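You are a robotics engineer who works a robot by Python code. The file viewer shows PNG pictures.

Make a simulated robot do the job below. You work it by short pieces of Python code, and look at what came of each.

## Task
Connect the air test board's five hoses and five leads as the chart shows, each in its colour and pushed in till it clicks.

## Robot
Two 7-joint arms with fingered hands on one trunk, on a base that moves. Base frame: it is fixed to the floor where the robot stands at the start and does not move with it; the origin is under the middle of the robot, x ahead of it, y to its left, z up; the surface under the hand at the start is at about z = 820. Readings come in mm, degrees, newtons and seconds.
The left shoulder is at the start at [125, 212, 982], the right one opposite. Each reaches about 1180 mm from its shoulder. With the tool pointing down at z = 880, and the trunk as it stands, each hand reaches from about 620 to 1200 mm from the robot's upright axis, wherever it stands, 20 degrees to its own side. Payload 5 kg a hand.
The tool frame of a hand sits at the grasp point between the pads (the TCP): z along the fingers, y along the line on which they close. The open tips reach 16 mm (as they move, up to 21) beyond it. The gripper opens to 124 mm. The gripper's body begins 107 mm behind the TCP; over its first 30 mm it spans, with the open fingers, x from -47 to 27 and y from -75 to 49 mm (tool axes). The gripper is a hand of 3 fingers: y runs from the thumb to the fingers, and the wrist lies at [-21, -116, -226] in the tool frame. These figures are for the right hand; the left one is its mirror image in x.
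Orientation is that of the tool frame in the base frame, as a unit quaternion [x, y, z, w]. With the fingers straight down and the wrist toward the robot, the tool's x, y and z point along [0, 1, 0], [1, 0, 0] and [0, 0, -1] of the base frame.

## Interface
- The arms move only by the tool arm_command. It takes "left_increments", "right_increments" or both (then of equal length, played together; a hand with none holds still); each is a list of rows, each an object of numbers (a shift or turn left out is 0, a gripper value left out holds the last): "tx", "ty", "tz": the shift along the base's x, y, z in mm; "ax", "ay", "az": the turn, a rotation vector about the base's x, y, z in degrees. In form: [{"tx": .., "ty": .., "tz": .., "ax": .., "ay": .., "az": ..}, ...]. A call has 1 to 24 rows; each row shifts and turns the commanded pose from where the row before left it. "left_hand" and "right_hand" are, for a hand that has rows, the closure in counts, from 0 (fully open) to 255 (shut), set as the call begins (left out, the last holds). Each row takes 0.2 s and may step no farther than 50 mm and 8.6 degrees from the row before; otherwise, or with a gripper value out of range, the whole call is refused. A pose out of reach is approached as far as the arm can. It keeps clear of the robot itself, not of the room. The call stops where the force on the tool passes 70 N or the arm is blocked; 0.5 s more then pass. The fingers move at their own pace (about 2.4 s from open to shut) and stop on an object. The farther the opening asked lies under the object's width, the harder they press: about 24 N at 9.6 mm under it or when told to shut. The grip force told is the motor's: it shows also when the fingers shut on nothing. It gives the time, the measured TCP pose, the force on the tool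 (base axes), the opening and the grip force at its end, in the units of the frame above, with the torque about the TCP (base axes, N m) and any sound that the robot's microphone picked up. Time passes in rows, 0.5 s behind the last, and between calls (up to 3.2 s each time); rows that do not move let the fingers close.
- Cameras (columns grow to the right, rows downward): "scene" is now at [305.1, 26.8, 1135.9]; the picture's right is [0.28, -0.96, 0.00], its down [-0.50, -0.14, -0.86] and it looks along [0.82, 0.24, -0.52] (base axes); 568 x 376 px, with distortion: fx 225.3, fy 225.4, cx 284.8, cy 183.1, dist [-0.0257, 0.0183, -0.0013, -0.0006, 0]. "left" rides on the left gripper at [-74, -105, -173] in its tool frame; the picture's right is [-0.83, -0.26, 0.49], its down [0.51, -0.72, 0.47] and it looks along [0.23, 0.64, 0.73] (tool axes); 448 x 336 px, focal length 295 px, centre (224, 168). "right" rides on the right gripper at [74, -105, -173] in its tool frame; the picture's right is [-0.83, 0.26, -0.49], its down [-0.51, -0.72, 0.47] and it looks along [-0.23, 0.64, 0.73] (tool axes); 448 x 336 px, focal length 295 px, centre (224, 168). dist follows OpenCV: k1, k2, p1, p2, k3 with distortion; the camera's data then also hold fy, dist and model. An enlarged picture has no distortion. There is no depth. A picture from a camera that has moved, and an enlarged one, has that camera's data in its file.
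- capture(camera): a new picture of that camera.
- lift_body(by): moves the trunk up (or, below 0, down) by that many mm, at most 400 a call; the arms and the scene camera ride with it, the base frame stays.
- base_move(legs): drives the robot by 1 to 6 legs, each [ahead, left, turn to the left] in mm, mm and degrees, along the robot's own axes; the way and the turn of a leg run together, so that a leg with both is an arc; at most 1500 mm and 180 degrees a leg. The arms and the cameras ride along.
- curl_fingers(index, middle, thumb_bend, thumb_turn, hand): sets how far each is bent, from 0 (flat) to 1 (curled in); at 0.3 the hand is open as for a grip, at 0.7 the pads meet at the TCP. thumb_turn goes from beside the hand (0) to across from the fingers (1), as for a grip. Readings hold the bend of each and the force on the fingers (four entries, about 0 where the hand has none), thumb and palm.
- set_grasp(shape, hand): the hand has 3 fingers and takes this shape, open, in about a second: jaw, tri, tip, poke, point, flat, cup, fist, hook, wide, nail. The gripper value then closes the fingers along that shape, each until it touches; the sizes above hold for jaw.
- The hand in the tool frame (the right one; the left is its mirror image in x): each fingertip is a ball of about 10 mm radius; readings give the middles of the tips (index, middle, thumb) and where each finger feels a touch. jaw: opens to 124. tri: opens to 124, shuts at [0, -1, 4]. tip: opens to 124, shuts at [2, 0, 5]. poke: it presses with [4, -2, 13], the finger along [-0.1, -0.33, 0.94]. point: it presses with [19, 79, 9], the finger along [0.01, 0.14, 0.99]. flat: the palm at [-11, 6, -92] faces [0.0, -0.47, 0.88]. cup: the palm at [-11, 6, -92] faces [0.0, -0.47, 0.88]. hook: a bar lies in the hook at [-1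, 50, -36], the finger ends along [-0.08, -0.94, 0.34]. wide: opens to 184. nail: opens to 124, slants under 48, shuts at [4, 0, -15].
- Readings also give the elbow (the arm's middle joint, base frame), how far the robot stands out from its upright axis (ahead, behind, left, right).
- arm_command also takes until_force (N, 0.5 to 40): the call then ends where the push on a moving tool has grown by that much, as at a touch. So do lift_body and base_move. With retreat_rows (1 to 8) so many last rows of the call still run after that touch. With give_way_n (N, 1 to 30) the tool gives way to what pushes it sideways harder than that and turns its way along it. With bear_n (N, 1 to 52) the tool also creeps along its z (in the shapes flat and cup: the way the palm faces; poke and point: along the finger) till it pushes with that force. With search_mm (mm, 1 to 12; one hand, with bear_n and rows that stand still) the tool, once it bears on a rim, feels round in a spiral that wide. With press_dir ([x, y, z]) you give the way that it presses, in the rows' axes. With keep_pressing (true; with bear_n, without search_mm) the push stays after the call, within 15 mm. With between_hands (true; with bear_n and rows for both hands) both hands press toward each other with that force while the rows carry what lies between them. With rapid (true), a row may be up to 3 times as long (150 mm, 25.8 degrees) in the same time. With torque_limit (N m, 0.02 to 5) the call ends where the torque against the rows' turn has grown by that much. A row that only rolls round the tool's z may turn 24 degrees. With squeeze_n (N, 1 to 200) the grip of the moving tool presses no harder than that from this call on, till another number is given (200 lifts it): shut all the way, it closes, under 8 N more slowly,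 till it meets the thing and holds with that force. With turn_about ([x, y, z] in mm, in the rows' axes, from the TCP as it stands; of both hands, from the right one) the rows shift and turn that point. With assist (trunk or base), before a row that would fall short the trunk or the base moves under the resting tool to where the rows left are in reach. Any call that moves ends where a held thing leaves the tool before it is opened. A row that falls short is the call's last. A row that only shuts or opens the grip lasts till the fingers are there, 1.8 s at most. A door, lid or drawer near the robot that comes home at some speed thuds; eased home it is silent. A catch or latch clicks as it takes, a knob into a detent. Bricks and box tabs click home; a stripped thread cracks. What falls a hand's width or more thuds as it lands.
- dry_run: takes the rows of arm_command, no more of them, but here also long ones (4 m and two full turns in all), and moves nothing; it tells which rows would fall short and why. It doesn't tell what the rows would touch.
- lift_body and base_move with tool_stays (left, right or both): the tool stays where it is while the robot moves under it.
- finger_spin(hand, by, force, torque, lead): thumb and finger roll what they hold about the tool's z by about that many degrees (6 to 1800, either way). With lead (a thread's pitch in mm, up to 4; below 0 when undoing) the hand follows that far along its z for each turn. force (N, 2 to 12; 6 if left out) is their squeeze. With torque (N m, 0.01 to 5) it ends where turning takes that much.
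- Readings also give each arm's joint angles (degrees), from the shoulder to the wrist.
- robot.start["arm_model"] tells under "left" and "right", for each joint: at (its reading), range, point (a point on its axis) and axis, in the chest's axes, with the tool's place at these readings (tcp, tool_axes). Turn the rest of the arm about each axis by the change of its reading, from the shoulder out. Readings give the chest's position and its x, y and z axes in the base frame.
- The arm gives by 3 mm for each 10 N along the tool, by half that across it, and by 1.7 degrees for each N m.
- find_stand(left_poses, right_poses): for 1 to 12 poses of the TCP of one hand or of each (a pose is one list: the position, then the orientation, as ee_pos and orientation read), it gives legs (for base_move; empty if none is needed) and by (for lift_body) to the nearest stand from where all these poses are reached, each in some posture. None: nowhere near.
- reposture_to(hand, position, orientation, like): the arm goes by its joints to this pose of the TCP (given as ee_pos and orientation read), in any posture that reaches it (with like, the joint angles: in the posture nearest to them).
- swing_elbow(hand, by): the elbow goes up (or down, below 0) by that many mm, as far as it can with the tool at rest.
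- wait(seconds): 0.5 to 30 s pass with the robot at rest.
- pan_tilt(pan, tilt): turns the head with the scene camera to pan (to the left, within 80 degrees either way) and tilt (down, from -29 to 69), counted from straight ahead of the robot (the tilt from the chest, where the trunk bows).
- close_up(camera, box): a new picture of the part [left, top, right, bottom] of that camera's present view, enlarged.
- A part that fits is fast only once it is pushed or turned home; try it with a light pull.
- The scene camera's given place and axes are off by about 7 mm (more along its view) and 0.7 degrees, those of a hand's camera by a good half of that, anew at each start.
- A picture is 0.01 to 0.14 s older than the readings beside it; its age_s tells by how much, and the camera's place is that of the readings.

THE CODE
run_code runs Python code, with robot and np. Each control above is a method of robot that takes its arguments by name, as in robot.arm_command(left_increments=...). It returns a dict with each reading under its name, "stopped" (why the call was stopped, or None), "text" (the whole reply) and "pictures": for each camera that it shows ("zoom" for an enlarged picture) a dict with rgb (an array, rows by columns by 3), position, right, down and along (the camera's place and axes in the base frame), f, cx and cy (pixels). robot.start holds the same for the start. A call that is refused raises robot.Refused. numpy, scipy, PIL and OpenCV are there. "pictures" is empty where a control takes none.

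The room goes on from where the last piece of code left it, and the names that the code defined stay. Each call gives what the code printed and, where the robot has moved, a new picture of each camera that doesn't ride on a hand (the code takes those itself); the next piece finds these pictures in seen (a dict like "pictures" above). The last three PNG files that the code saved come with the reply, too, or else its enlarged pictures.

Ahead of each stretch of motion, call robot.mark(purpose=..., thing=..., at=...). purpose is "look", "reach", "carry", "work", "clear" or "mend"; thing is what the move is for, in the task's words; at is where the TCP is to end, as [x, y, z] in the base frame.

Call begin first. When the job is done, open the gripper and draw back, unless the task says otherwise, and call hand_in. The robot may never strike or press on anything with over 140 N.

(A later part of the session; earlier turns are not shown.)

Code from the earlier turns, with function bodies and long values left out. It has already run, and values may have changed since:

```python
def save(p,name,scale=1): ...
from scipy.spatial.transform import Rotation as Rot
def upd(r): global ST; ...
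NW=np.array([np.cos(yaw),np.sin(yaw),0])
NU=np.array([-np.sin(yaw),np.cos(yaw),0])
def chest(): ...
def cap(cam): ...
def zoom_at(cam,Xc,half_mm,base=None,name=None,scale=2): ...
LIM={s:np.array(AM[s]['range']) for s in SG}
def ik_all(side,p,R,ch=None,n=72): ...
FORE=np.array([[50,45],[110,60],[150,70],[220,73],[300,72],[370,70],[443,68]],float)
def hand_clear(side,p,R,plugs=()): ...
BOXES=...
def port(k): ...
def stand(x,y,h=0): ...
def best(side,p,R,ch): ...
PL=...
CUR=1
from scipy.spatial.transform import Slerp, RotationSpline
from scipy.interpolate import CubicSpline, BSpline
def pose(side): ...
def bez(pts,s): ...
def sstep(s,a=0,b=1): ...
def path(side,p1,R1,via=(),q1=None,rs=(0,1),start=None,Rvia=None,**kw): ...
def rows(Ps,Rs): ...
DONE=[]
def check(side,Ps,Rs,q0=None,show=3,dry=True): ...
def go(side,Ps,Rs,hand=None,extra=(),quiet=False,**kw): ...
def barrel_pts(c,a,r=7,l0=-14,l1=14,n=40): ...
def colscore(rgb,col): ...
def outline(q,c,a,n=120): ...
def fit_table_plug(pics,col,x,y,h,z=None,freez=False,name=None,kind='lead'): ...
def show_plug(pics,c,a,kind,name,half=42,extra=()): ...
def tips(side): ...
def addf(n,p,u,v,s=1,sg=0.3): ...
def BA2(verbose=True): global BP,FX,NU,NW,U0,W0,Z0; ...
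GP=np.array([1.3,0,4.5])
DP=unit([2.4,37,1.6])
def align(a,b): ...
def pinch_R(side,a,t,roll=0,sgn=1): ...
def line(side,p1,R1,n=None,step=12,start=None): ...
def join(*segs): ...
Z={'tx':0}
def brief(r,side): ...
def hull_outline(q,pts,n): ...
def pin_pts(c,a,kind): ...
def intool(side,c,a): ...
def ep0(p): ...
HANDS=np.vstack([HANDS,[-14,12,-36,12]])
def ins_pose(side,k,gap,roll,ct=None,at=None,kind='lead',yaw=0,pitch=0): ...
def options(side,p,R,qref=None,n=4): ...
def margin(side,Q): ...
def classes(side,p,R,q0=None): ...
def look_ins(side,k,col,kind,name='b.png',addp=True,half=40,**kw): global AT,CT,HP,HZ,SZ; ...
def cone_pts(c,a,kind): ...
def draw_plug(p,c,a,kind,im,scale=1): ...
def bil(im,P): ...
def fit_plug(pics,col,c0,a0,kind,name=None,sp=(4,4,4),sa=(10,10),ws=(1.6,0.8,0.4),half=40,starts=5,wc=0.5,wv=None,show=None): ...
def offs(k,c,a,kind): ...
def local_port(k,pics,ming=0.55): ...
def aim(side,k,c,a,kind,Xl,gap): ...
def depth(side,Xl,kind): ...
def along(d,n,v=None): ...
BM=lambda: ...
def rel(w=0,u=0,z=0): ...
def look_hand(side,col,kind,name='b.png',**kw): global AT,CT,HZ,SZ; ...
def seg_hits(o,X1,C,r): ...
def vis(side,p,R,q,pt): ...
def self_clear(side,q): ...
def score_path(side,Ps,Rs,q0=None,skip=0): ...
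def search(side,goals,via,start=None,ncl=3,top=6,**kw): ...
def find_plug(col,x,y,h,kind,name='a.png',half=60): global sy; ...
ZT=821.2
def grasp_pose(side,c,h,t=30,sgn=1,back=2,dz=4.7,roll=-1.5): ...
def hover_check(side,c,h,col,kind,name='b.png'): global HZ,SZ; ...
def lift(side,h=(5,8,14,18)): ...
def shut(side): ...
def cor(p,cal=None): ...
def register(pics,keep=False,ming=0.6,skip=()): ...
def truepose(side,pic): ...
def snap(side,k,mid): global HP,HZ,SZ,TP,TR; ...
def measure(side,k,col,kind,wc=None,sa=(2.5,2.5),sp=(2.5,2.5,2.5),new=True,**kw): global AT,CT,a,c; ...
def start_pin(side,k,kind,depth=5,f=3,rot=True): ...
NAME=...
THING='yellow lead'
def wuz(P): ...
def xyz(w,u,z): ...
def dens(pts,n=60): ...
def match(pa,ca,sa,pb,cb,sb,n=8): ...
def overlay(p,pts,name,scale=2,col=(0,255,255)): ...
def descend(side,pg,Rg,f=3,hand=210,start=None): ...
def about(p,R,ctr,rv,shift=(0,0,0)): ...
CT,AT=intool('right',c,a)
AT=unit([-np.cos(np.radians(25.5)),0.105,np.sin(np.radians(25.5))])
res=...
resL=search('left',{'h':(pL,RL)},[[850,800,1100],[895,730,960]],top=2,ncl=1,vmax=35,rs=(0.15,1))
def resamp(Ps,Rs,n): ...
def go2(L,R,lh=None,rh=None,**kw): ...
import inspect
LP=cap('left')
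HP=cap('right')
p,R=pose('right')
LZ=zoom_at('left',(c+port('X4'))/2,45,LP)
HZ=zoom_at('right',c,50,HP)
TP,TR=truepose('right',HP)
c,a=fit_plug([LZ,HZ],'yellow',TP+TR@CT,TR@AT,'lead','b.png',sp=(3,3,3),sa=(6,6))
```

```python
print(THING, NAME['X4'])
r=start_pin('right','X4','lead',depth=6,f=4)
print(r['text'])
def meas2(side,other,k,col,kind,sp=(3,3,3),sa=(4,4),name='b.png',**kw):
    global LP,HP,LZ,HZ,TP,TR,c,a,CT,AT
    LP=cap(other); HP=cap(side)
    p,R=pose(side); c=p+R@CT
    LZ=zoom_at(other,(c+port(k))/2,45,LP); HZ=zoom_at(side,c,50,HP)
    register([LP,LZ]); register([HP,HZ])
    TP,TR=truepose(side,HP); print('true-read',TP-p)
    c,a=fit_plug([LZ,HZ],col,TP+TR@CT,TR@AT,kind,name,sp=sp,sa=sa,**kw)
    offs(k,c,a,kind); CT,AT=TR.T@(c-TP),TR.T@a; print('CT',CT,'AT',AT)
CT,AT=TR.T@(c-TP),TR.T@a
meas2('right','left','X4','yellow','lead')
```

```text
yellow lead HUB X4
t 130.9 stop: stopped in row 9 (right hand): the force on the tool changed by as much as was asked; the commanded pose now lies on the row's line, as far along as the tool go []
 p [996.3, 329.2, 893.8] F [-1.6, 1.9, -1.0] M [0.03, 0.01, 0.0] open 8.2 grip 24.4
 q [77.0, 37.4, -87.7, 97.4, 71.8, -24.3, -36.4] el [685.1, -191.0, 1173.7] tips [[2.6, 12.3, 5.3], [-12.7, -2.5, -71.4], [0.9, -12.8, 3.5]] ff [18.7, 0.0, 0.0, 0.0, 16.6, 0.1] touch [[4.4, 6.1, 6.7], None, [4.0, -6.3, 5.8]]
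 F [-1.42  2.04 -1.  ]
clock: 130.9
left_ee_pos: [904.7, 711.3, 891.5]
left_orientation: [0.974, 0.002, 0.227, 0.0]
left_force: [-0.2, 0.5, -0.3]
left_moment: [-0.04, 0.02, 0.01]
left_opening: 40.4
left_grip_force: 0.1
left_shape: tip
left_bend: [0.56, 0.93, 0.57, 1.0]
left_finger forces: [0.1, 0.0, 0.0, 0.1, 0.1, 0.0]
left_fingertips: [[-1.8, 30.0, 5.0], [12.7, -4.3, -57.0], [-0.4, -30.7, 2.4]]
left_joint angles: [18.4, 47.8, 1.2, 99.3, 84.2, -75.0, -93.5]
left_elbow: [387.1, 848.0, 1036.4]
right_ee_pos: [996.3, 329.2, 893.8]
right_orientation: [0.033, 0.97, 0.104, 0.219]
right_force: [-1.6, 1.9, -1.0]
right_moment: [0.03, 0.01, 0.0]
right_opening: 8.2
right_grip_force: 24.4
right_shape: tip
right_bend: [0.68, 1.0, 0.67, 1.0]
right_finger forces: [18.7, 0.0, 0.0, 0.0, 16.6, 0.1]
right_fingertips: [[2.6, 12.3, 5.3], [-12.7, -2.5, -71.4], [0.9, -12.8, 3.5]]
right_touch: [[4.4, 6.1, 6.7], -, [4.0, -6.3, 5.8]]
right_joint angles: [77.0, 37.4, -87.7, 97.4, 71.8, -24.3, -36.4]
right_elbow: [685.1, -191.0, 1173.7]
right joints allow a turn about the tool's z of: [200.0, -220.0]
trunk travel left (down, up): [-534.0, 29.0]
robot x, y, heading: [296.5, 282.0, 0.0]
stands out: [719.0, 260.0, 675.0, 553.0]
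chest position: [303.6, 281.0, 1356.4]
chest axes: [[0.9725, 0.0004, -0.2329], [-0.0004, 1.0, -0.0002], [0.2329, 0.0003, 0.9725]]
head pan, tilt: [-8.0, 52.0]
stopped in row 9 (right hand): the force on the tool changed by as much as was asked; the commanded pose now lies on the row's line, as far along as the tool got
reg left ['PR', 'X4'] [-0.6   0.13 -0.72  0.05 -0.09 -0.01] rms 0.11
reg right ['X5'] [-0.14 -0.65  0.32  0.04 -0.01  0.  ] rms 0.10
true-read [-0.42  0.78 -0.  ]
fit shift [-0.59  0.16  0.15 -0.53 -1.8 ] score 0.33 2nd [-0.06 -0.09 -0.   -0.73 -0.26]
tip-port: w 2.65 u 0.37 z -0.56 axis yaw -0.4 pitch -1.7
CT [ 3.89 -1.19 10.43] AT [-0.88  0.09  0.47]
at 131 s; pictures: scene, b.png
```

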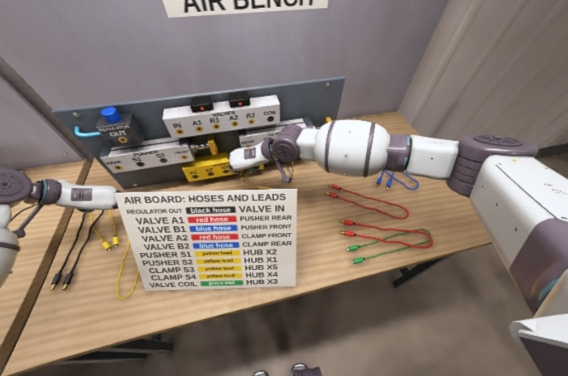

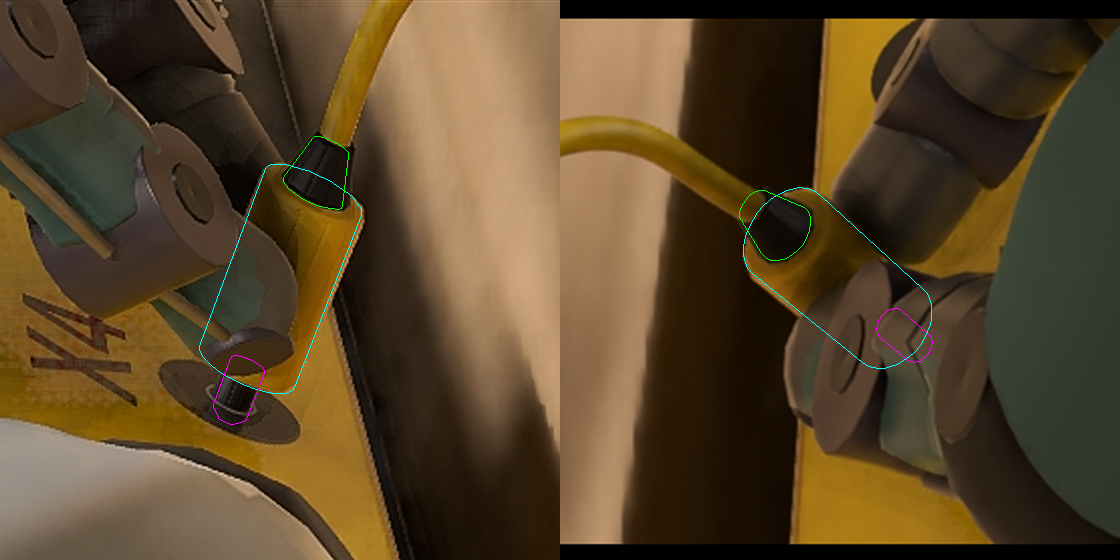

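```python
def push(side,d,f=20,du=0,dz=0,step=2.0,**kw):
    n=max(1,int(np.ceil(abs(d)/step))); v=(NW*d+NU*du+np.array([0,0,dz]))/n
    rws=[dict(tx=v[0],ty=v[1],tz=v[2]) for _ in range(n)]
    r=robot.arm_command(**{side+'_increments':rws},until_force=f,**kw); upd(r)
    hd_=[l for l in r['text'].split('\n') if 'heard' in l or 'sound' in l]
    print('stop',r['stopped'] and r['stopped'][:60],hd_,'F(wuz)',np.array(r[side+'_force'])@BM(),'M',r[side+'_moment'],'open',r[side+'_opening'],'grip',r[side+'_grip_force'],'p',r[side+'_ee_pos'],'tips',r[side+'_fingertips'][0],r[side+'_fingertips'][2],'ff',r[side+'_finger forces'])
    return r
robot.mark(purpose='work',thing='yellow lead: push home in HUB X4',at=list((pose('right')[0]+NW*12).round()))
r=push('right',9,f=18,du=0.6,dz=-0.2)
meas2('right','left','X4','yellow','lead')
```

```text
stop None [] F(wuz) [-4.64 -0.28  6.1 ] M [-0.01, 0.06, 0.01] open 8.7 grip 0.2 p [1005.0, 330.2, 896.5] tips [4.3, 5.6, 2.6] [2.6, -7.7, 1.1] ff [0.0, 0.0, 0.1, 0.0, 0.1, 0.0]
reg left ['PR', 'X4'] [-0.57  0.15 -0.69  0.06 -0.11 -0.02] rms 0.12
reg right ['CR', 'X3', 'X5'] [-0.    0.72  0.26 -0.03 -0.01 -0.01] rms 0.18
true-read [ 0.64 -0.38 -0.42]
fit shift [-7.57  1.42 -5.79 -4.41  7.79] score 0.33 2nd [9.35 0.11 1.6  1.7  1.  ]
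tip-port: w 4.43 u -0.94 z -0.71 axis yaw -4.8 pitch 6.1
CT [13.36 -1.79 12.11] AT [-0.94  0.05  0.34]
at 132 s; pictures: scene, b.png
```

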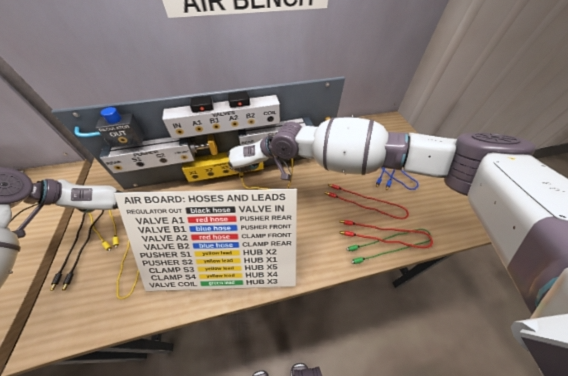

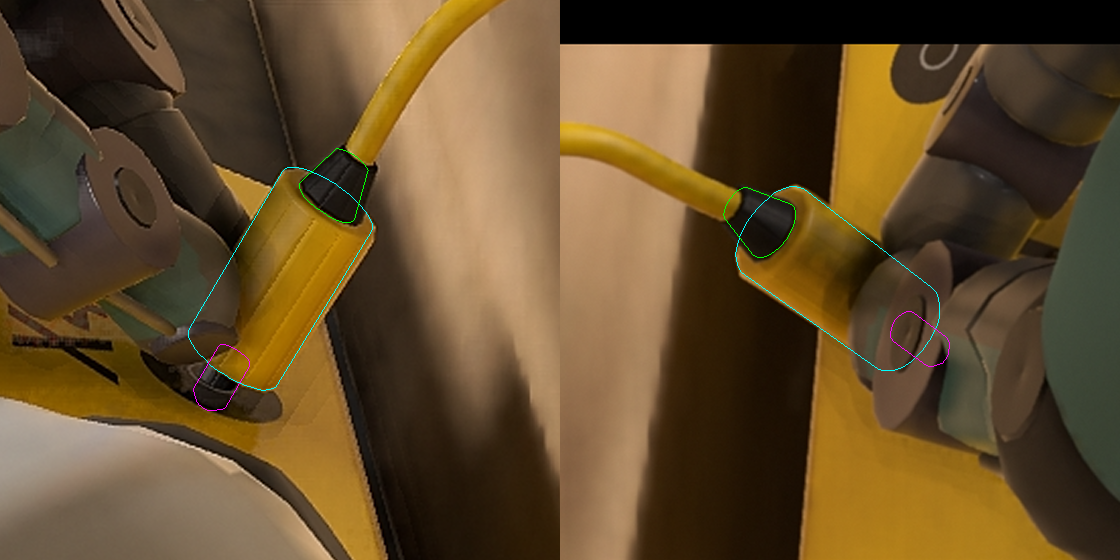

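```python
def regrip_target(side,back=2.5,ctz=4.5,cy=-0.5):
    # tool pose (true) such that barrel's point 'back' mm behind centre lies on the pinch line
    g=c-a*back
    return g-TR@np.array([2.3 if side=='right' else -2.3,cy,ctz])
pg=regrip_target('right'); d=pg-TP; print('shift wuz',d@BM())
robot.mark(purpose='mend',thing='yellow lead: new grip on the plug in HUB X4',at=list(pg.round()))
dw,du,dz=d@BM()
rws=[rel(dw*0.35,du*0.4,1.5),rel(dw*0.35,du*0.3,0),rel(dw*0.3,du*0.3,-1.5),rel(0,0,dz*0.25)]
print(rws)
```

```text
shift wuz [ -9.04   2.21 -11.88]
[{'tx': -3.2314968992023196, 'ty': 0.5932445937927143, 'tz': 1.5}, {'tx': -3.2114310027243254, 'ty': 0.37311940098610274, 'tz': 0.0}, {'tx': -2.7612548151114193, 'ty': 0.4141559977623501, 'tz': -1.5}, {'tx': 0.0, 'ty': 0.0, 'tz': -2.970585491848084}]
at 132 s; pictures: none, as the robot has not moved
```

```python
rws=[rel(-3,0.6,0.5),rel(-3,0.6,0.5),rel(-2.5,0.6,0),rel(-1.5,0.3,-1),rel(0,0,-3),rel(0,0,-3),rel(0,0,-2.5)]
r=robot.arm_command(right_increments=rws,right_hand=203); upd(r); brief(r,'right') if 'side' in inspect.signature(brief).parameters else print(r['text'])
CT=np.array([3.,-0.5,5.5])
meas2('right','left','X4','yellow','lead')
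```

```text
t 134.2 stop:  []
 p [995.3, 331.1, 885.7] F [0.2, -0.1, 0.2] M [0.0, -0.01, -0.02] open 26.0 grip 0.1
 q [76.2, 37.0, -87.6, 96.9, 71.1, -24.1, -36.3] el [682.6, -187.9, 1168.8] tips [[1.9, 23.5, 5.0], [-12.6, -5.3, -57.4], [-0.4, -23.3, 2.9]] ff [0.1, 0.0, 0.0, 0.0, 0.1, 0.0] touch None
reg left ['PR'] [-0.62  0.14 -0.42 -0.01 -0.04  0.01] rms 0.10
reg right ['X5'] [-0.02 -0.69  0.34  0.04 -0.   -0.  ] rms 0.10
true-read [-0.36  0.85  0.13]
fit shift [ 4.37 -0.26 -0.53  4.13 -0.83] score 0.32 2nd [ 0.01 -0.05  0.09 -1.04  1.34]
tip-port: w 4.83 u 1.46 z -0.92 axis yaw -0.6 pitch 5.2
CT [-0.97 -0.65  7.41] AT [-0.92  0.11  0.36]
at 134 s; pictures: scene, b.png
```

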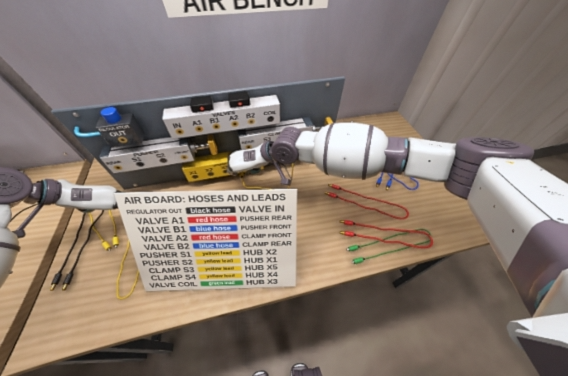

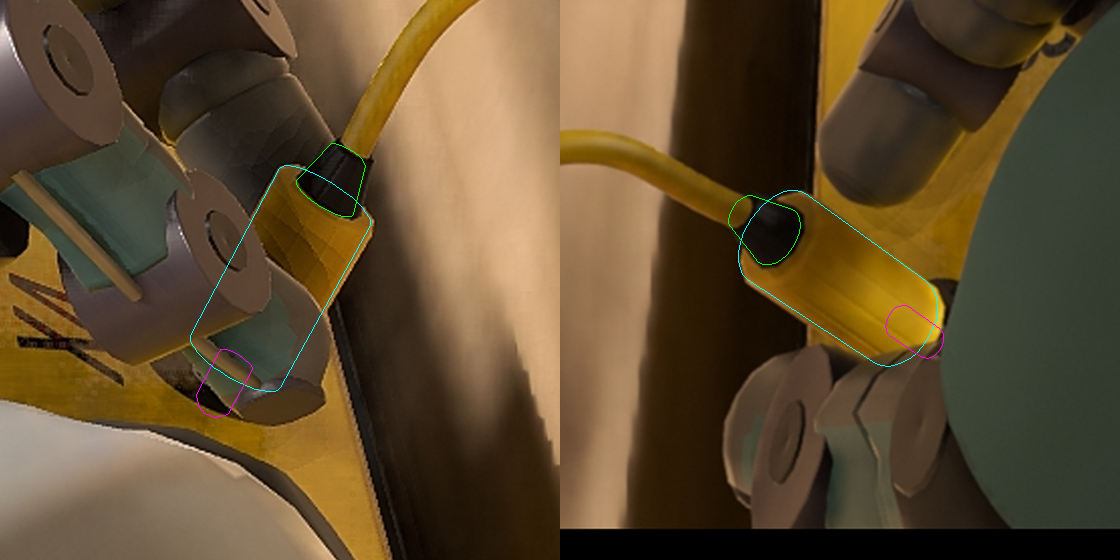

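```python
r=robot.arm_command(right_increments=[rel(1.0,0,-1.5),Z],right_hand=203); upd(r)
r=robot.arm_command(right_increments=[Z],right_hand=255); upd(r); brief(r,'right')
CT=np.array([0,-1.5,5.5])
meas2('right','left','X4','yellow','lead')
```

```text
t 136.2 stop:  []
 p [997.8, 330.5, 883.1] F [-0.1, -0.1, -0.4] M [-0.04, 0.0, 0.01] open 11.0 grip 24.0
 q [76.1, 36.9, -87.7, 96.6, 71.4, -23.9, -36.6] el [686.1, -191.8, 1168.7] tips [[3.1, 12.9, 5.2], [-12.9, -5.5, -63.4], [0.3, -15.3, 3.4]] ff [22.3, 0.0, 0.0, 0.1, 22.3, 0.0] touch [[2.3, 6.5, 4.4], None, [1.0, -7.6, 3.0]]
reg left ['PR', 'X4'] [-0.53  0.16 -0.68  0.05 -0.1  -0.02] rms 0.11
reg right ['X5'] [ 0.17 -0.26  0.12  0.02  0.01 -0.01] rms 0.05
true-read [-0.02  0.33  0.24]
fit shift [-1.43  1.2   3.08  2.88 -1.92] score 0.32 2nd [ 0.   -0.   -0.    0.    0.03]
tip-port: w 4.10 u 1.49 z -0.15 axis yaw 2.1 pitch 3.3
CT [0.51 0.14 2.33] AT [-0.9   0.16  0.4 ]
at 136 s; pictures: scene, b.png
```

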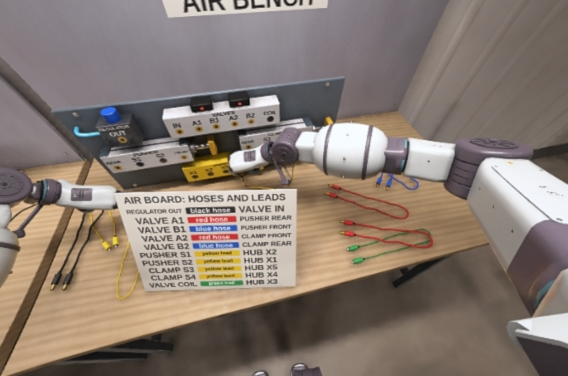

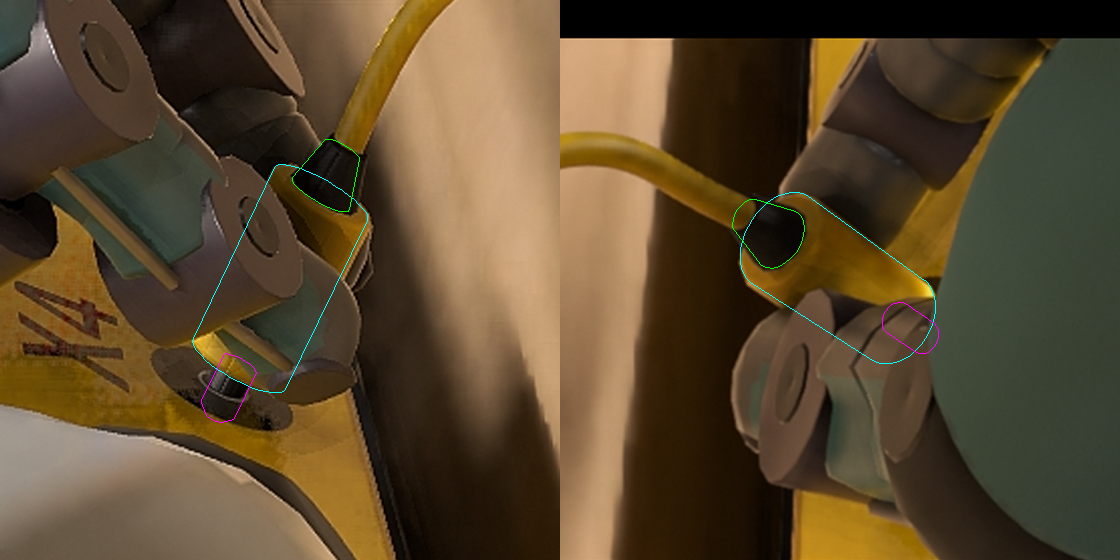

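```python
robot.mark(purpose='work',thing='yellow lead: push home in HUB X4',at=list((pose('right')[0]+NW*8).round()))
def push2(side,d,f=22,du=0,dz=0,du2=0,dz2=0,step=2.0,**kw):
    n=max(1,int(np.ceil(abs(d)/step)))
    rws=[rel(0.5,du,dz)]+[rel(d/n,du2/n,dz2/n) for _ in range(n)]
    r=robot.arm_command(**{side+'_increments':rws},until_force=f,**kw); upd(r)
    hd_=[l for l in r['text'].split('\n') if 'heard' in l or 'sound' in l]
    print('stop',r['stopped'] and r['stopped'][:60],hd_,'F(wuz)',np.array(r[side+'_force'])@BM(),'M',r[side+'_moment'],'open',r[side+'_opening'],'grip',r[side+'_grip_force'],'p',r[side+'_ee_pos'],'tips',r[side+'_fingertips'][0],r[side+'_fingertips'][2],'ff',r[side+'_finger forces'])
    return r
r=push2('right',13,f=20,du=-0.3,dz=1.4)
meas2('right','left','X4','yellow','lead')
```

```text
stop stopped in row 8 (right hand): the force on the tool changed [] F(wuz) [-7.56 -0.32  0.5 ] M [0.02, 0.07, 0.05] open 10.9 grip 23.7 p [999.3, 332.0, 884.7] tips [3.1, 12.9, 5.2] [2.5, -14.8, 3.1] ff [23.3, 0.0, 0.1, 0.1, 23.6, 0.0]
reg left [] [0. 0. 0. 0. 0. 0.] 
reg right ['X5'] [ 0.07 -0.18  0.09  0.01  0.   -0.  ] rms 0.03
true-read [-0.04  0.23  0.11]
fit shift [-0.03  0.87 -1.77 -2.89 -2.73] score 0.27 2nd [0.02 0.01 0.02 0.15 0.09]
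tip-port: w 5.74 u 2.63 z -1.77 axis yaw -0.4 pitch 0.0
CT [1.39 0.6  4.04] AT [-0.89  0.1   0.44]
at 139 s; pictures: scene, b.png
```

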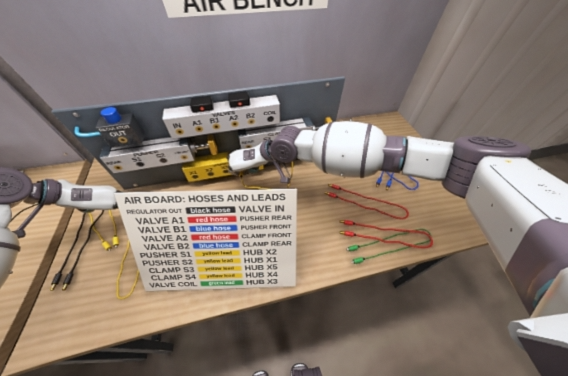

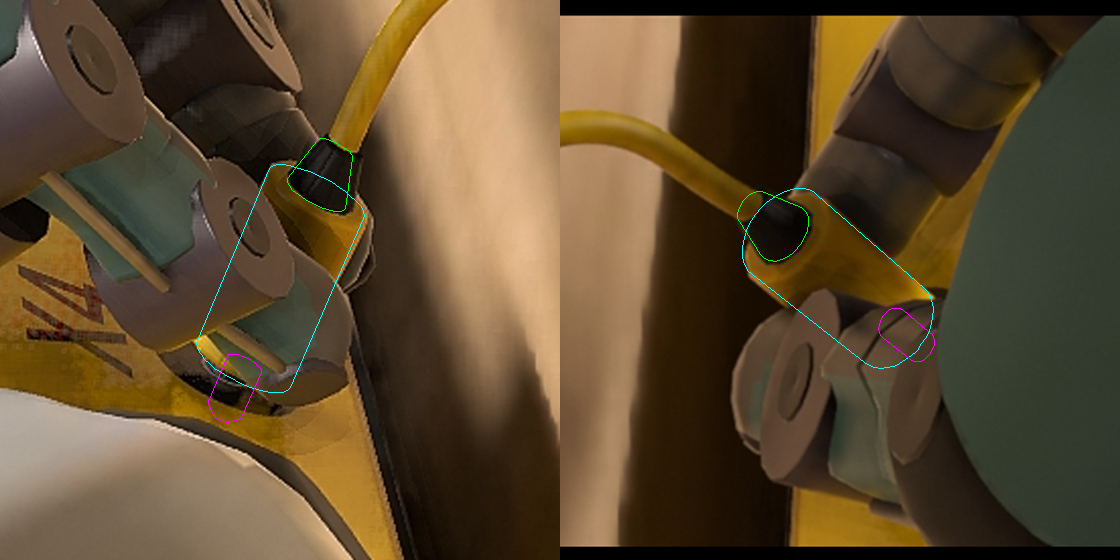

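```python
print(r['text'][-600:])
z=zoom_at('left',port('X4')-NW*8,18,LP,'a.png')
print(LP.keys()); print(CUR if len(str(CUR))<600 else str(CUR)[:600])
import dis
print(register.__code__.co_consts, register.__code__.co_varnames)
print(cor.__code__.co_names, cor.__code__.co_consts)
```

```text
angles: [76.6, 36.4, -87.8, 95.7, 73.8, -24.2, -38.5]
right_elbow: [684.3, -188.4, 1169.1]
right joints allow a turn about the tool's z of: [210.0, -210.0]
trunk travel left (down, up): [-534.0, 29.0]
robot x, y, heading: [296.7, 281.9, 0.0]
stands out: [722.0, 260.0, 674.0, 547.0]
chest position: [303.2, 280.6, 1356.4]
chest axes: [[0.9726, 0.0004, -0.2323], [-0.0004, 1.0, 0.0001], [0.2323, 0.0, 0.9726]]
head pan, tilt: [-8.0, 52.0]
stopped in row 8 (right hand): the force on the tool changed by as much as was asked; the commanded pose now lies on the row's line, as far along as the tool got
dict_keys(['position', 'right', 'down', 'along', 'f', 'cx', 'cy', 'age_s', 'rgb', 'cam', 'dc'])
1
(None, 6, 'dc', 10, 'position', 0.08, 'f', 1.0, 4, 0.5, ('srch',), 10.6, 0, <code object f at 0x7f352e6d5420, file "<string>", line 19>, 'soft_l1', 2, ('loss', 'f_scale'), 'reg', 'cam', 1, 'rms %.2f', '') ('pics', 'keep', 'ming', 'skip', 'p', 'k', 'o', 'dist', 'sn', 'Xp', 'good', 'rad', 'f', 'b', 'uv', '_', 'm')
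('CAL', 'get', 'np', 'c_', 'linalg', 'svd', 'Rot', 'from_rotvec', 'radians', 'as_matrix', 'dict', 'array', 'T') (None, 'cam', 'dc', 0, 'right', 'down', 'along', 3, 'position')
at 139 s; pictures: a.png
```

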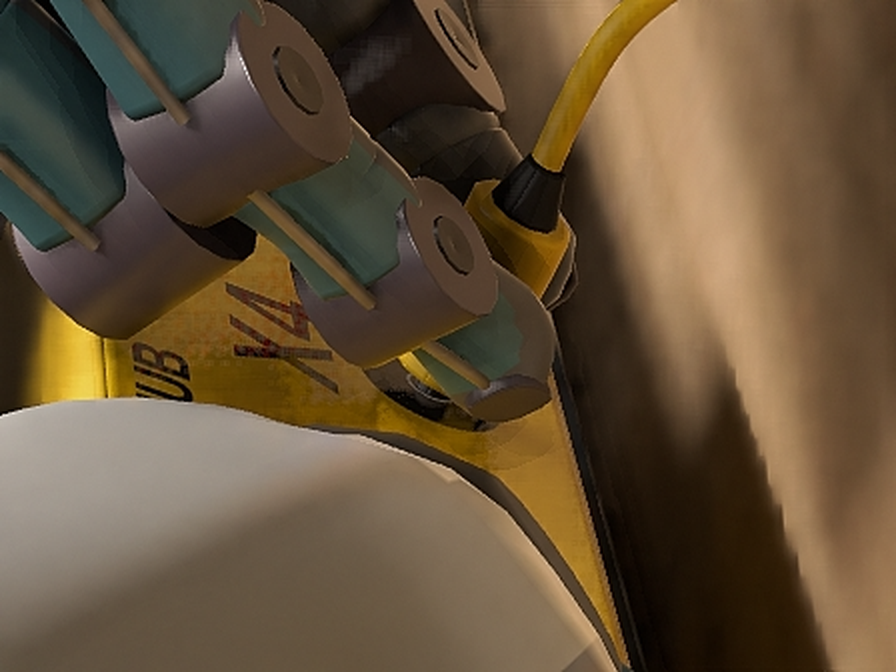

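```python
dcL=np.array([-0.53,0.16,-0.68,0.05,-0.1,-0.02])
LP['dc']=dcL; LZ['dc']=dcL
c,a=fit_plug([LZ,HZ],'yellow',c,a,'lead','b.png',sp=(2,2,2),sa=(4,4)); offs('X4',c,a,'lead'); print(TR.T@(c-TP))
print('pinch point', (TP+TR@np.array([2.6,-0.9,4.1])-port('X4'))@BM())
```

```text
fit shift [ 0.33 -1.73  1.59 -3.54  2.41] score 0.29 2nd [-0.01 -0.   -0.02 -0.21 -0.08]
tip-port: w 5.98 u -0.52 z 0.78 axis yaw -3.9 pitch 2.4
[ 0.13 -0.7   2.51]
pinch point [-18.47   1.56  -2.66]
at 139 s; pictures: b.png
```

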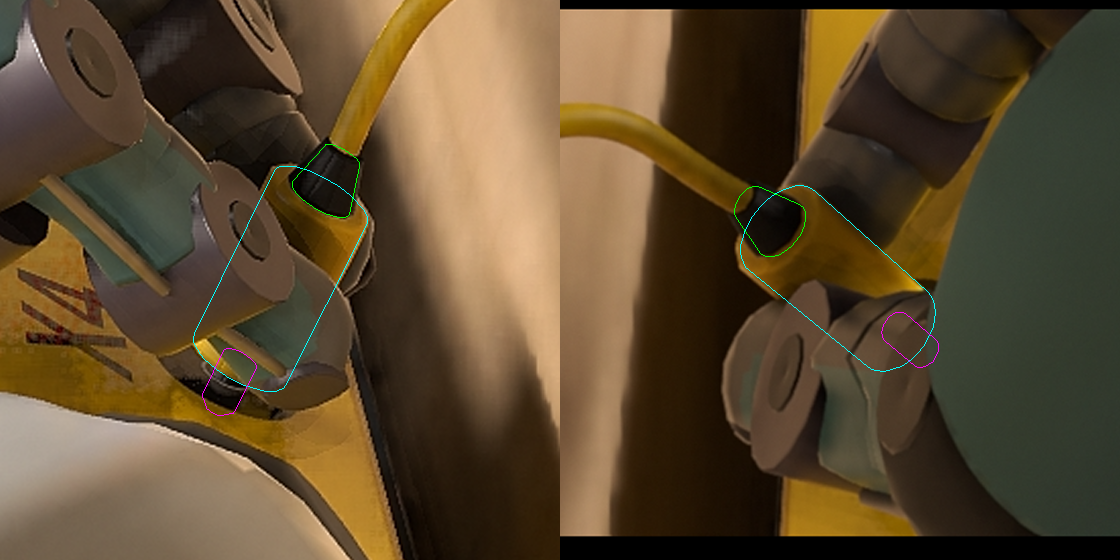

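```python
r=push2('right',13,f=19,du=-1.3,dz=0.8,du2=-1.0)
print([l for l in r['text'].split('\n') if not l.startswith(('left','right','chest'))])
def meas2(side,other,k,col,kind,sp=(3,3,3),sa=(4,4),name='b.png',dco=None,**kw):
    global LP,HP,LZ,HZ,TP,TR,c,a,CT,AT
    LP=cap(other); HP=cap(side)
    p,R=pose(side); c=p+R@CT
    LZ=zoom_at(other,(c+port(k))/2,45,LP); HZ=zoom_at(side,c,50,HP)
    if dco is None: register([LP,LZ])
    else: LP['dc']=dco; LZ['dc']=dco
    register([HP,HZ])
    TP,TR=truepose(side,HP); print('true-read',TP-p)
    c,a=fit_plug([LZ,HZ],col,TP+TR@CT,TR@AT,kind,name,sp=sp,sa=sa,**kw)
    offs(k,c,a,kind); CT,AT=TR.T@(c-TP),TR.T@a; print('CT',CT,'AT',AT)
meas2('right','left','X4','yellow','lead',dco=dcL)
```

```text
stop None ['heard: snap'] F(wuz) [-25.39   1.31  -1.  ] M [-0.02, 0.09, 0.14] open 11.2 grip 24.2 p [1005.9, 332.0, 886.2] tips [3.3, 12.8, 4.2] [2.8, -16.6, 2.8] ff [25.7, 1.1, 0.1, 0.0, 24.7, 0.0]
['clock: 140.3', 'trunk travel left (down, up): [-534.0, 29.0]', 'robot x, y, heading: [296.3, 281.9, 0.0]', 'stands out: [727.0, 260.0, 675.0, 545.0]', 'head pan, tilt: [-8.0, 52.0]', 'heard: snap']
reg right ['X5'] [-0.74 -0.29  0.16  0.02 -0.03  0.02] rms 0.12
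true-read [-0.62  0.3  -0.67]
fit shift [-0.23  0.41 -0.14  0.81  0.71] score 0.24 2nd [-0.03  0.07 -0.03 -0.38 -0.17]
tip-port: w 11.52 u 2.87 z -0.90 axis yaw 0.4 pitch 0.8
CT [1.72 0.95 4.13] AT [-0.9   0.11  0.43]
at 140 s; pictures: scene, b.png
```

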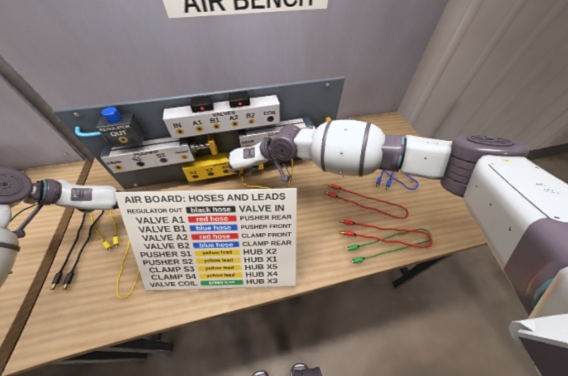

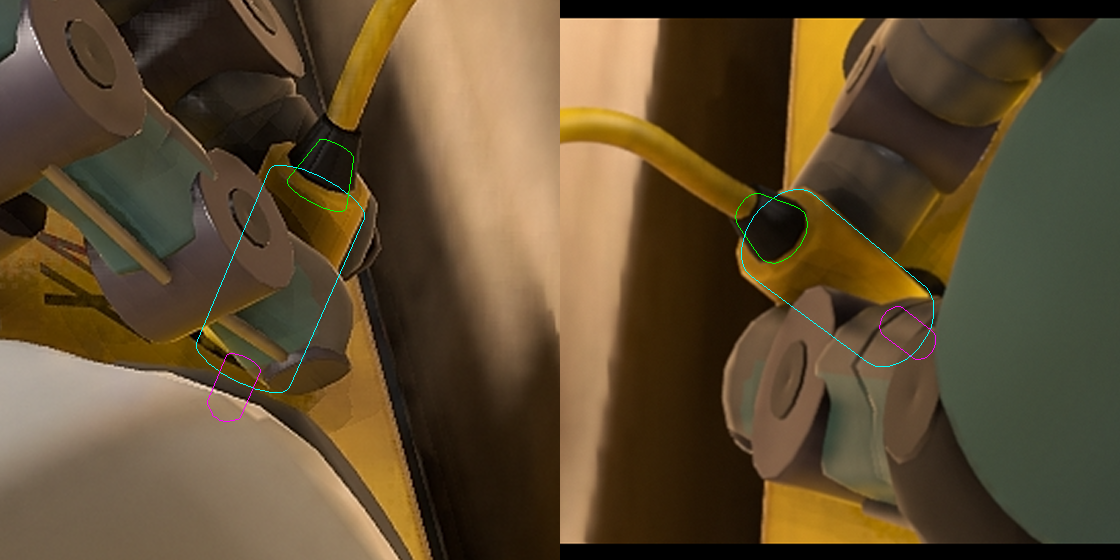

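```python
robot.mark(purpose='work',thing='yellow lead: light pull at HUB X4',at=list((pose('right')[0]-NW*8).round()))
r=push('right',-13,f=30,step=2.6)
meas2('right','left','X4','yellow','lead',dco=dcL)
```

```text
stop None [] F(wuz) [-1.96  3.79 -1.2 ] M [-0.02, 0.04, 0.05] open 10.6 grip 23.5 p [1002.6, 329.9, 886.3] tips [3.1, 12.9, 5.0] [1.4, -15.3, 2.9] ff [24.4, 0.1, 0.1, 0.0, 21.7, 0.0]
reg right ['X5'] [ 0.16 -0.69  0.32  0.04  0.01 -0.  ] rms 0.11
true-read [-0.25  0.84  0.32]
fit shift [ 1.24  0.01 -0.93  4.13 -1.72] score 0.29 2nd [-0.   -0.01 -0.06 -0.12 -0.11]
tip-port: w 9.71 u 3.10 z -1.24 axis yaw 4.2 pitch -0.5
CT [0.98 0.9  5.49] AT [-0.87  0.18  0.46]
at 142 s; pictures: scene, b.png
```

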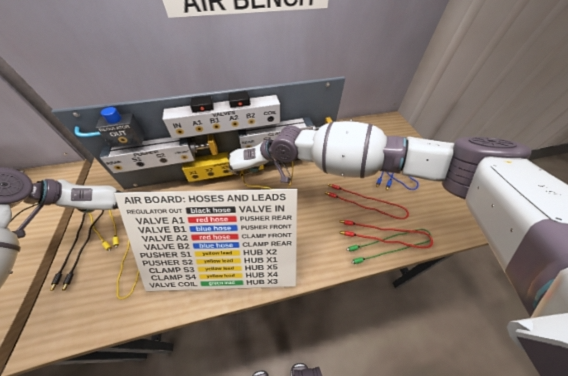

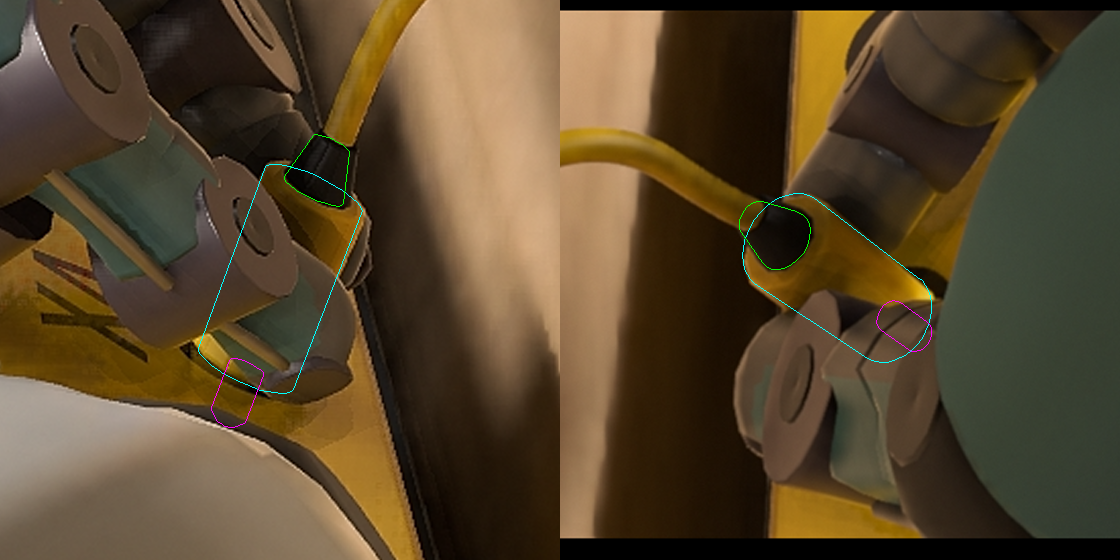

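```python
r=push('right',-3.5,f=7,du=1.0,step=1.75)
DONE.append('X4')
S3=cap('scene'); save(S3,'a.png')
z=zoom_at('scene',np.array([1000,-70,828.]),170,S3,'b.png')
```

```text
stop None [] F(wuz) [ 4.    0.94 -1.8 ] M [0.01, 0.01, 0.0] open 10.3 grip 24.1 p [1002.3, 331.4, 884.6] tips [3.1, 12.9, 5.0] [1.0, -14.5, 3.1] ff [22.6, 0.0, 0.0, 0.2, 21.4, 0.0]
at 143 s; pictures: scene, a.png, b.png
```

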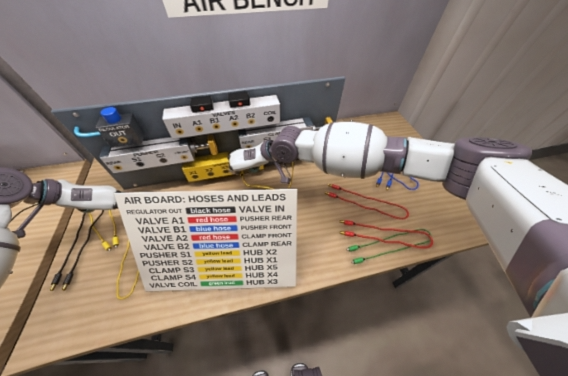

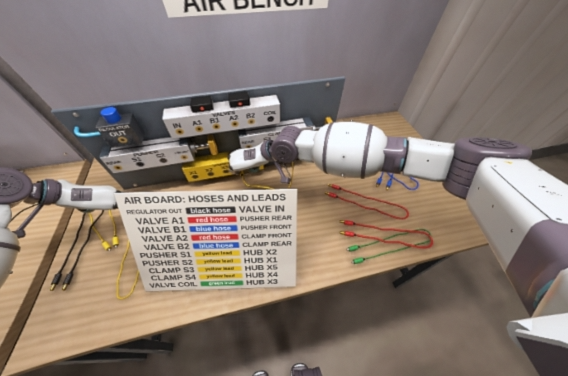

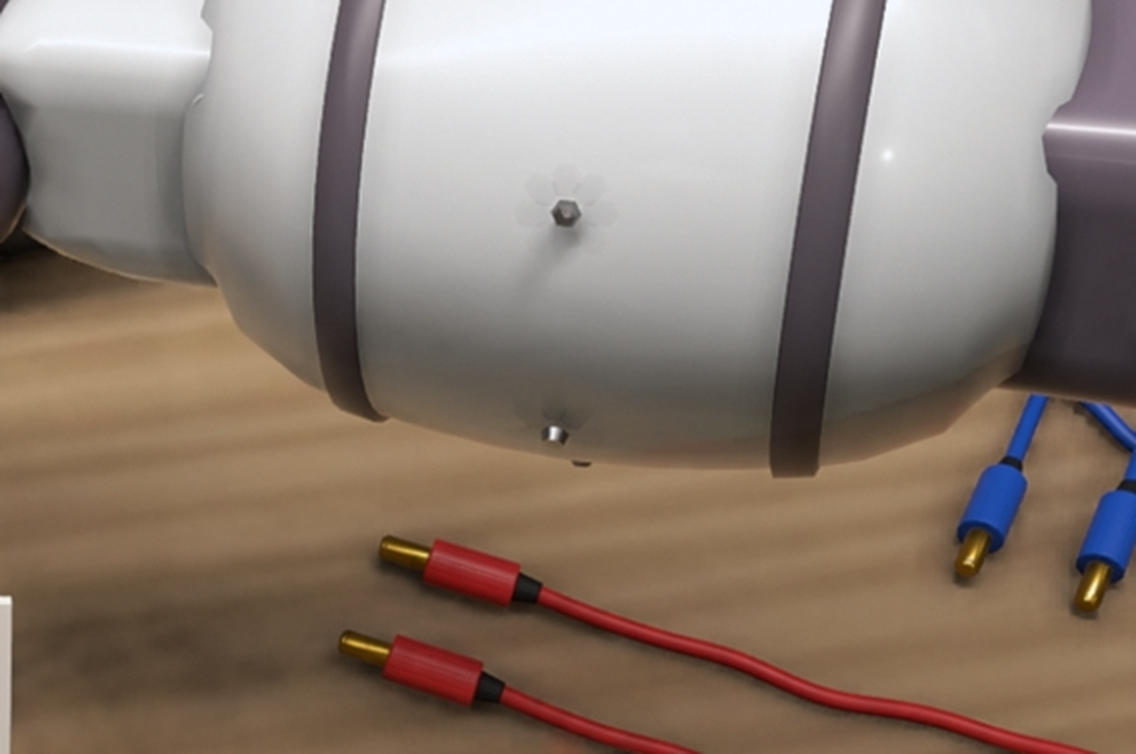

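```python
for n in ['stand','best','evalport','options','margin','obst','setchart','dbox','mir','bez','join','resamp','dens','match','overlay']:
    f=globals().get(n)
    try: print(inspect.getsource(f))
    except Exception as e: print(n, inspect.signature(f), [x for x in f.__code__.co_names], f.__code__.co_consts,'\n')
print(LIM, PL, HANDS.round(0), FORE, GP, DP)
p,R=pose('right'); o=ik_all('right',p,R); print(type(o), [np.shape(x) for x in o] if isinstance(o,tuple) else np.shape(o))
print(classes('right',p,R))
```

```text
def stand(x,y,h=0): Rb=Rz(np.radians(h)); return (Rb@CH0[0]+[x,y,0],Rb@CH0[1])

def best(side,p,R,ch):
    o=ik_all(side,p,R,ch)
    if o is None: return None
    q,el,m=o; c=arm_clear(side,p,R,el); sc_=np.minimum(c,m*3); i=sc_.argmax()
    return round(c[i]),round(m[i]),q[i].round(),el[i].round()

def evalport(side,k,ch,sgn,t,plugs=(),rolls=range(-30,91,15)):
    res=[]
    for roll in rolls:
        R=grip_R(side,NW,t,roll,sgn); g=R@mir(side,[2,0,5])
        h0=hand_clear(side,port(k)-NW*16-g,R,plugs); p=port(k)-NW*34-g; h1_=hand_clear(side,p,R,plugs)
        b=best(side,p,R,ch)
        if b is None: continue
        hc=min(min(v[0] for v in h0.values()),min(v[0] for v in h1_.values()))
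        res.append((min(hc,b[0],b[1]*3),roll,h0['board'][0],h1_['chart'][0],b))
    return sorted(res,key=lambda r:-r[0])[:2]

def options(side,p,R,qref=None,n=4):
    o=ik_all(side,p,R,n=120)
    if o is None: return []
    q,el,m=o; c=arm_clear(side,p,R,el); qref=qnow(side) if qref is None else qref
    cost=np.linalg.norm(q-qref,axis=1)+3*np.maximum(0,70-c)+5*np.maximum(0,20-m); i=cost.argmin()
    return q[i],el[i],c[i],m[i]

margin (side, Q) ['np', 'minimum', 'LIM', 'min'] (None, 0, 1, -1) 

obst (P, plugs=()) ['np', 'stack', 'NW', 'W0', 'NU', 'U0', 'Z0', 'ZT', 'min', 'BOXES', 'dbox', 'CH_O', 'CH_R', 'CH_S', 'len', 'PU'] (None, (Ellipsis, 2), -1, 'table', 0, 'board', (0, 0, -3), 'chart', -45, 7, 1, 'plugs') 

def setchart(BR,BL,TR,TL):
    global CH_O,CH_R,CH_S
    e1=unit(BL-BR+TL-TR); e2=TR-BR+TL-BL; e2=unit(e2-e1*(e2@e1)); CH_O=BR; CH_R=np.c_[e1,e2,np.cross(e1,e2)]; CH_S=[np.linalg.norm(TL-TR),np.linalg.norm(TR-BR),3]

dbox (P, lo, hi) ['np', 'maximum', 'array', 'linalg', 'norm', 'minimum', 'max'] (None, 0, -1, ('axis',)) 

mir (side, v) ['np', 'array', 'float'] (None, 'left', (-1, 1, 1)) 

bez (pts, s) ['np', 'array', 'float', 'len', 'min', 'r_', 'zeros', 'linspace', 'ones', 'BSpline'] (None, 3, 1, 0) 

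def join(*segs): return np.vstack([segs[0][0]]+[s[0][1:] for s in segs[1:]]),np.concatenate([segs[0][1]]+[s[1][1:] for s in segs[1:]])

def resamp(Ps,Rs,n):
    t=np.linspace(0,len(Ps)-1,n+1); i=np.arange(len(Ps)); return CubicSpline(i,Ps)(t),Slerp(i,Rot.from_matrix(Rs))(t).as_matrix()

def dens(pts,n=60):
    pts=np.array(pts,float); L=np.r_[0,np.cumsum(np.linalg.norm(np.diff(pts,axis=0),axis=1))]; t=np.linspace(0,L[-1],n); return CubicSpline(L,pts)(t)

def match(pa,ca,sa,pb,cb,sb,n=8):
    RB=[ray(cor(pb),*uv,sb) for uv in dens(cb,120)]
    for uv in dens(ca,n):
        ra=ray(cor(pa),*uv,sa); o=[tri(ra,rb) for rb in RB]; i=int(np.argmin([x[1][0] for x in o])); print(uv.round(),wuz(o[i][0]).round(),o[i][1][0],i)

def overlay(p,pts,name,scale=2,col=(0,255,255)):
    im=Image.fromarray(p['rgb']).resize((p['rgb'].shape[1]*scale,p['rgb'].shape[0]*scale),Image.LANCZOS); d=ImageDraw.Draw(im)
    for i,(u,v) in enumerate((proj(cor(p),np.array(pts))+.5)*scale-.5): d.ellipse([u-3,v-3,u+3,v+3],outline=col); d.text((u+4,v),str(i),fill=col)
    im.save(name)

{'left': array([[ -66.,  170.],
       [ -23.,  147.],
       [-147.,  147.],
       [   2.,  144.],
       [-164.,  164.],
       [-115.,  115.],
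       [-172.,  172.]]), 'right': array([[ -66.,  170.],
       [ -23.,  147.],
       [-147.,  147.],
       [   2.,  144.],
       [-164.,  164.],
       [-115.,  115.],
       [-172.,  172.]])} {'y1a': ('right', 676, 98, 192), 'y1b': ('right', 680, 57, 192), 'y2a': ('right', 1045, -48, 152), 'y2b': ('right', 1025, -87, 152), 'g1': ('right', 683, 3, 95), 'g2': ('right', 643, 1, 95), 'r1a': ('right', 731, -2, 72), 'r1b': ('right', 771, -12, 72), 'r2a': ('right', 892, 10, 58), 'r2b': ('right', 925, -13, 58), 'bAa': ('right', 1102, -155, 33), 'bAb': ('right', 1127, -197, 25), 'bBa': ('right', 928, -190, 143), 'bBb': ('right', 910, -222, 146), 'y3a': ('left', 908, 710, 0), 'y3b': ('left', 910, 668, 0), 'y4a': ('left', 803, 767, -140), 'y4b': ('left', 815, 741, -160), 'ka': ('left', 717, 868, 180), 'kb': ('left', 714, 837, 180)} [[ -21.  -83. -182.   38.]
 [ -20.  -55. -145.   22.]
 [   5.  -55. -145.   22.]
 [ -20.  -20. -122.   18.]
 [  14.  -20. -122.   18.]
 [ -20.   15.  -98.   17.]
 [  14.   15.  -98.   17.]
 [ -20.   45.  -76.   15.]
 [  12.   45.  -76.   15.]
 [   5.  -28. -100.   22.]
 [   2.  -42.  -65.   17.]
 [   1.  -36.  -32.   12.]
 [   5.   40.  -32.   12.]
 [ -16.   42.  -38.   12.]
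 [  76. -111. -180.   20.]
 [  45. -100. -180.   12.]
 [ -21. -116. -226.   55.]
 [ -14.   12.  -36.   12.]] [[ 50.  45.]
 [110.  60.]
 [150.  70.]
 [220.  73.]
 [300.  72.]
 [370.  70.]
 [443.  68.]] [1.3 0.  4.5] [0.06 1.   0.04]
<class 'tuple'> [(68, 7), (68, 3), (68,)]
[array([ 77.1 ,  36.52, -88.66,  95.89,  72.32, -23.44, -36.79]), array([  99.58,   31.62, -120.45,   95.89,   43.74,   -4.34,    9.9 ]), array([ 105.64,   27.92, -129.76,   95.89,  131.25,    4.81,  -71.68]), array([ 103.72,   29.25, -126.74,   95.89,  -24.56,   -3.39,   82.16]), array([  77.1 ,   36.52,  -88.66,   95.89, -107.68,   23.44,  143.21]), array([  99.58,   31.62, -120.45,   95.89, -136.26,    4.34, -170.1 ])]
at 143 s; pictures: none, as the robot has not moved
```

```python
print(stand(296.5,282,0), chest(), BOXES)
CH0=(chest()[0]-np.array([296.5,282,0]),chest()[1])
for nm,(s_,x,y,h) in PL.items():
    if nm.startswith('y1'): continue
    for side in ('left','right'):
        pg,Rg=grasp_pose(side,np.array([x,y,ZT+7]),h,26,-1,roll=0.5)[:2]
        hc=hand_clear(side,pg,Rg)
        out=[]
        for by in (500,282,130,0,-150):
            b=best(side,pg,Rg,stand(296.5,by))
            out.append('%d:%s'%(by,'--' if b is None else '%d/%d'%(b[0],b[1])))
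        print(nm,h,side,'board',hc['board'][0],'chart',hc['chart'][0],' '.join(out))
```

```text
(array([ 302.5,  282.5, 1356.4]), array([[ 0.97,  0.  ,  0.23],
       [ 0.  ,  1.  ,  0.  ],
       [-0.23,  0.  ,  0.97]])) (array([ 304.8,  279.9, 1356.7]), array([[ 0.97, -0.  ,  0.23],
       [ 0.  ,  1.  ,  0.  ],
       [-0.23, -0.  ,  0.97]])) [([50, -132, 820], [65, 692, 1156]), ([0, 90, 1058], [50, 425, 1112]), ([0, 508, 1055], [50, 590, 1150]), ([0, -20, 958], [50, 226, 1008]), ([0, 390, 958], [50, 636, 1008]), ([0, 160, 858], [50, 436, 908]), ([8, -85, 950], [45, -20, 1012]), ([8, 325, 950], [45, 390, 1012]), ([8, 180, 1112], [50, 345, 1135])]
y2a 152 left board -19 chart 403 500:-- 282:-- 130:-- 0:85/11 -150:77/19
y2a 152 right board -18 chart 403 500:-- 282:-41/0 130:-40/0 0:-- -150:--
y2b 152 left board 23 chart 408 500:-- 282:-- 130:-- 0:112/8 -150:106/17
y2b 152 right board -27 chart 402 500:-- 282:-38/1 130:-40/0 0:-42/2 -150:--
g1 95 left board 314 chart 189 500:-- 282:31/2 130:82/9 0:84/11 -150:35/9
g1 95 right board 199 chart 186 500:207/24 282:203/34 130:192/33 0:196/36 -150:179/44
g2 95 left board 353 chart 184 500:-- 282:29/2 130:25/7 0:34/12 -150:61/6
g2 95 right board 238 chart 188 500:206/24 282:203/31 130:201/28 0:198/30 -150:191/39
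r1a 72 left board 280 chart 197 500:-- 282:29/10 130:57/16 0:43/15 -150:37/9
r1a 72 right board 213 chart 180 500:205/31 282:201/39 130:199/34 0:197/35 -150:192/42
r1b 72 left board 242 chart 200 500:-- 282:36/11 130:50/17 0:53/13 -150:42/13
r1b 72 right board 185 chart 199 500:206/29 282:201/42 130:193/40 0:197/40 -150:189/47
r2a 58 left board 130 chart 126 500:-- 282:18/7 130:30/12 0:25/10 -150:38/24
r2a 58 right board 119 chart 222 500:161/32 282:173/46 130:177/51 0:176/55 -150:175/44
r2b 58 left board 108 chart 151 500:-- 282:24/7 130:41/16 0:36/16 -150:33/28
r2b 58 right board 110 chart 258 500:147/28 282:161/43 130:165/50 0:167/54 -150:168/44
bAa 33 left board 89 chart 295 500:-- 282:-- 130:56/18 0:81/29 -150:87/27
bAa 33 right board 79 chart 455 500:-- 282:191/23 130:196/47 0:194/55 -150:193/48
bAb 25 left board 81 chart 334 500:-- 282:-- 130:43/13 0:83/27 -150:91/28
bAb 25 right board 115 chart 496 500:-- 282:-- 130:197/43 0:194/54 -150:193/50
bBa 143 left board 169 chart 426 500:-- 282:-- 130:-- 0:137/4 -150:206/18
bBa 143 right board 55 chart 403 500:57/20 282:87/16 130:94/17 0:98/17 -150:101/16
bBb 146 left board 203 chart 441 500:-- 282:-- 130:-- 0:145/1 -150:206/15
bBb 146 right board 84 chart 407 500:80/25 282:70/16 130:125/16 0:129/18 -150:133/17
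y3a 0 left board 89 chart 140 500:115/36 282:157/50 130:174/64 0:126/51 -150:--
y3a 0 right board 87 chart -14 500:-18/15 282:-23/1 130:-- 0:-- -150:--
y3b 0 left board 90 chart 121 500:109/35 282:142/46 130:144/62 0:106/52 -150:--
y3b 0 right board 84 chart -8 500:-12/13 282:-16/5 130:-60/0 0:-- -150:--
y4a -140 left board -10 chart 150 500:46/18 282:49/16 130:46/16 0:28/9 -150:--
y4a -140 right board 121 chart 171 500:-- 282:-- 130:-- 0:-- -150:--
y4b -160 left board -19 chart 103 500:26/10 282:35/12 130:31/14 0:24/18 -150:-7/2
y4b -160 right board 101 chart 146 500:8/0 282:-- 130:-- 0:-- -150:--
ka 180 left board 94 chart 90 500:134/15 282:120/17 130:105/25 0:86/32 -150:39/37
ka 180 right board 230 chart 205 500:-- 282:-- 130:-- 0:-- -150:--
kb 180 left board 93 chart 59 500:104/15 282:92/16 130:78/24 0:64/30 -150:31/42
kb 180 right board 209 chart 174 500:-- 282:-- 130:-- 0:-- -150:--
at 143 s; pictures: none, as the robot has not moved
```

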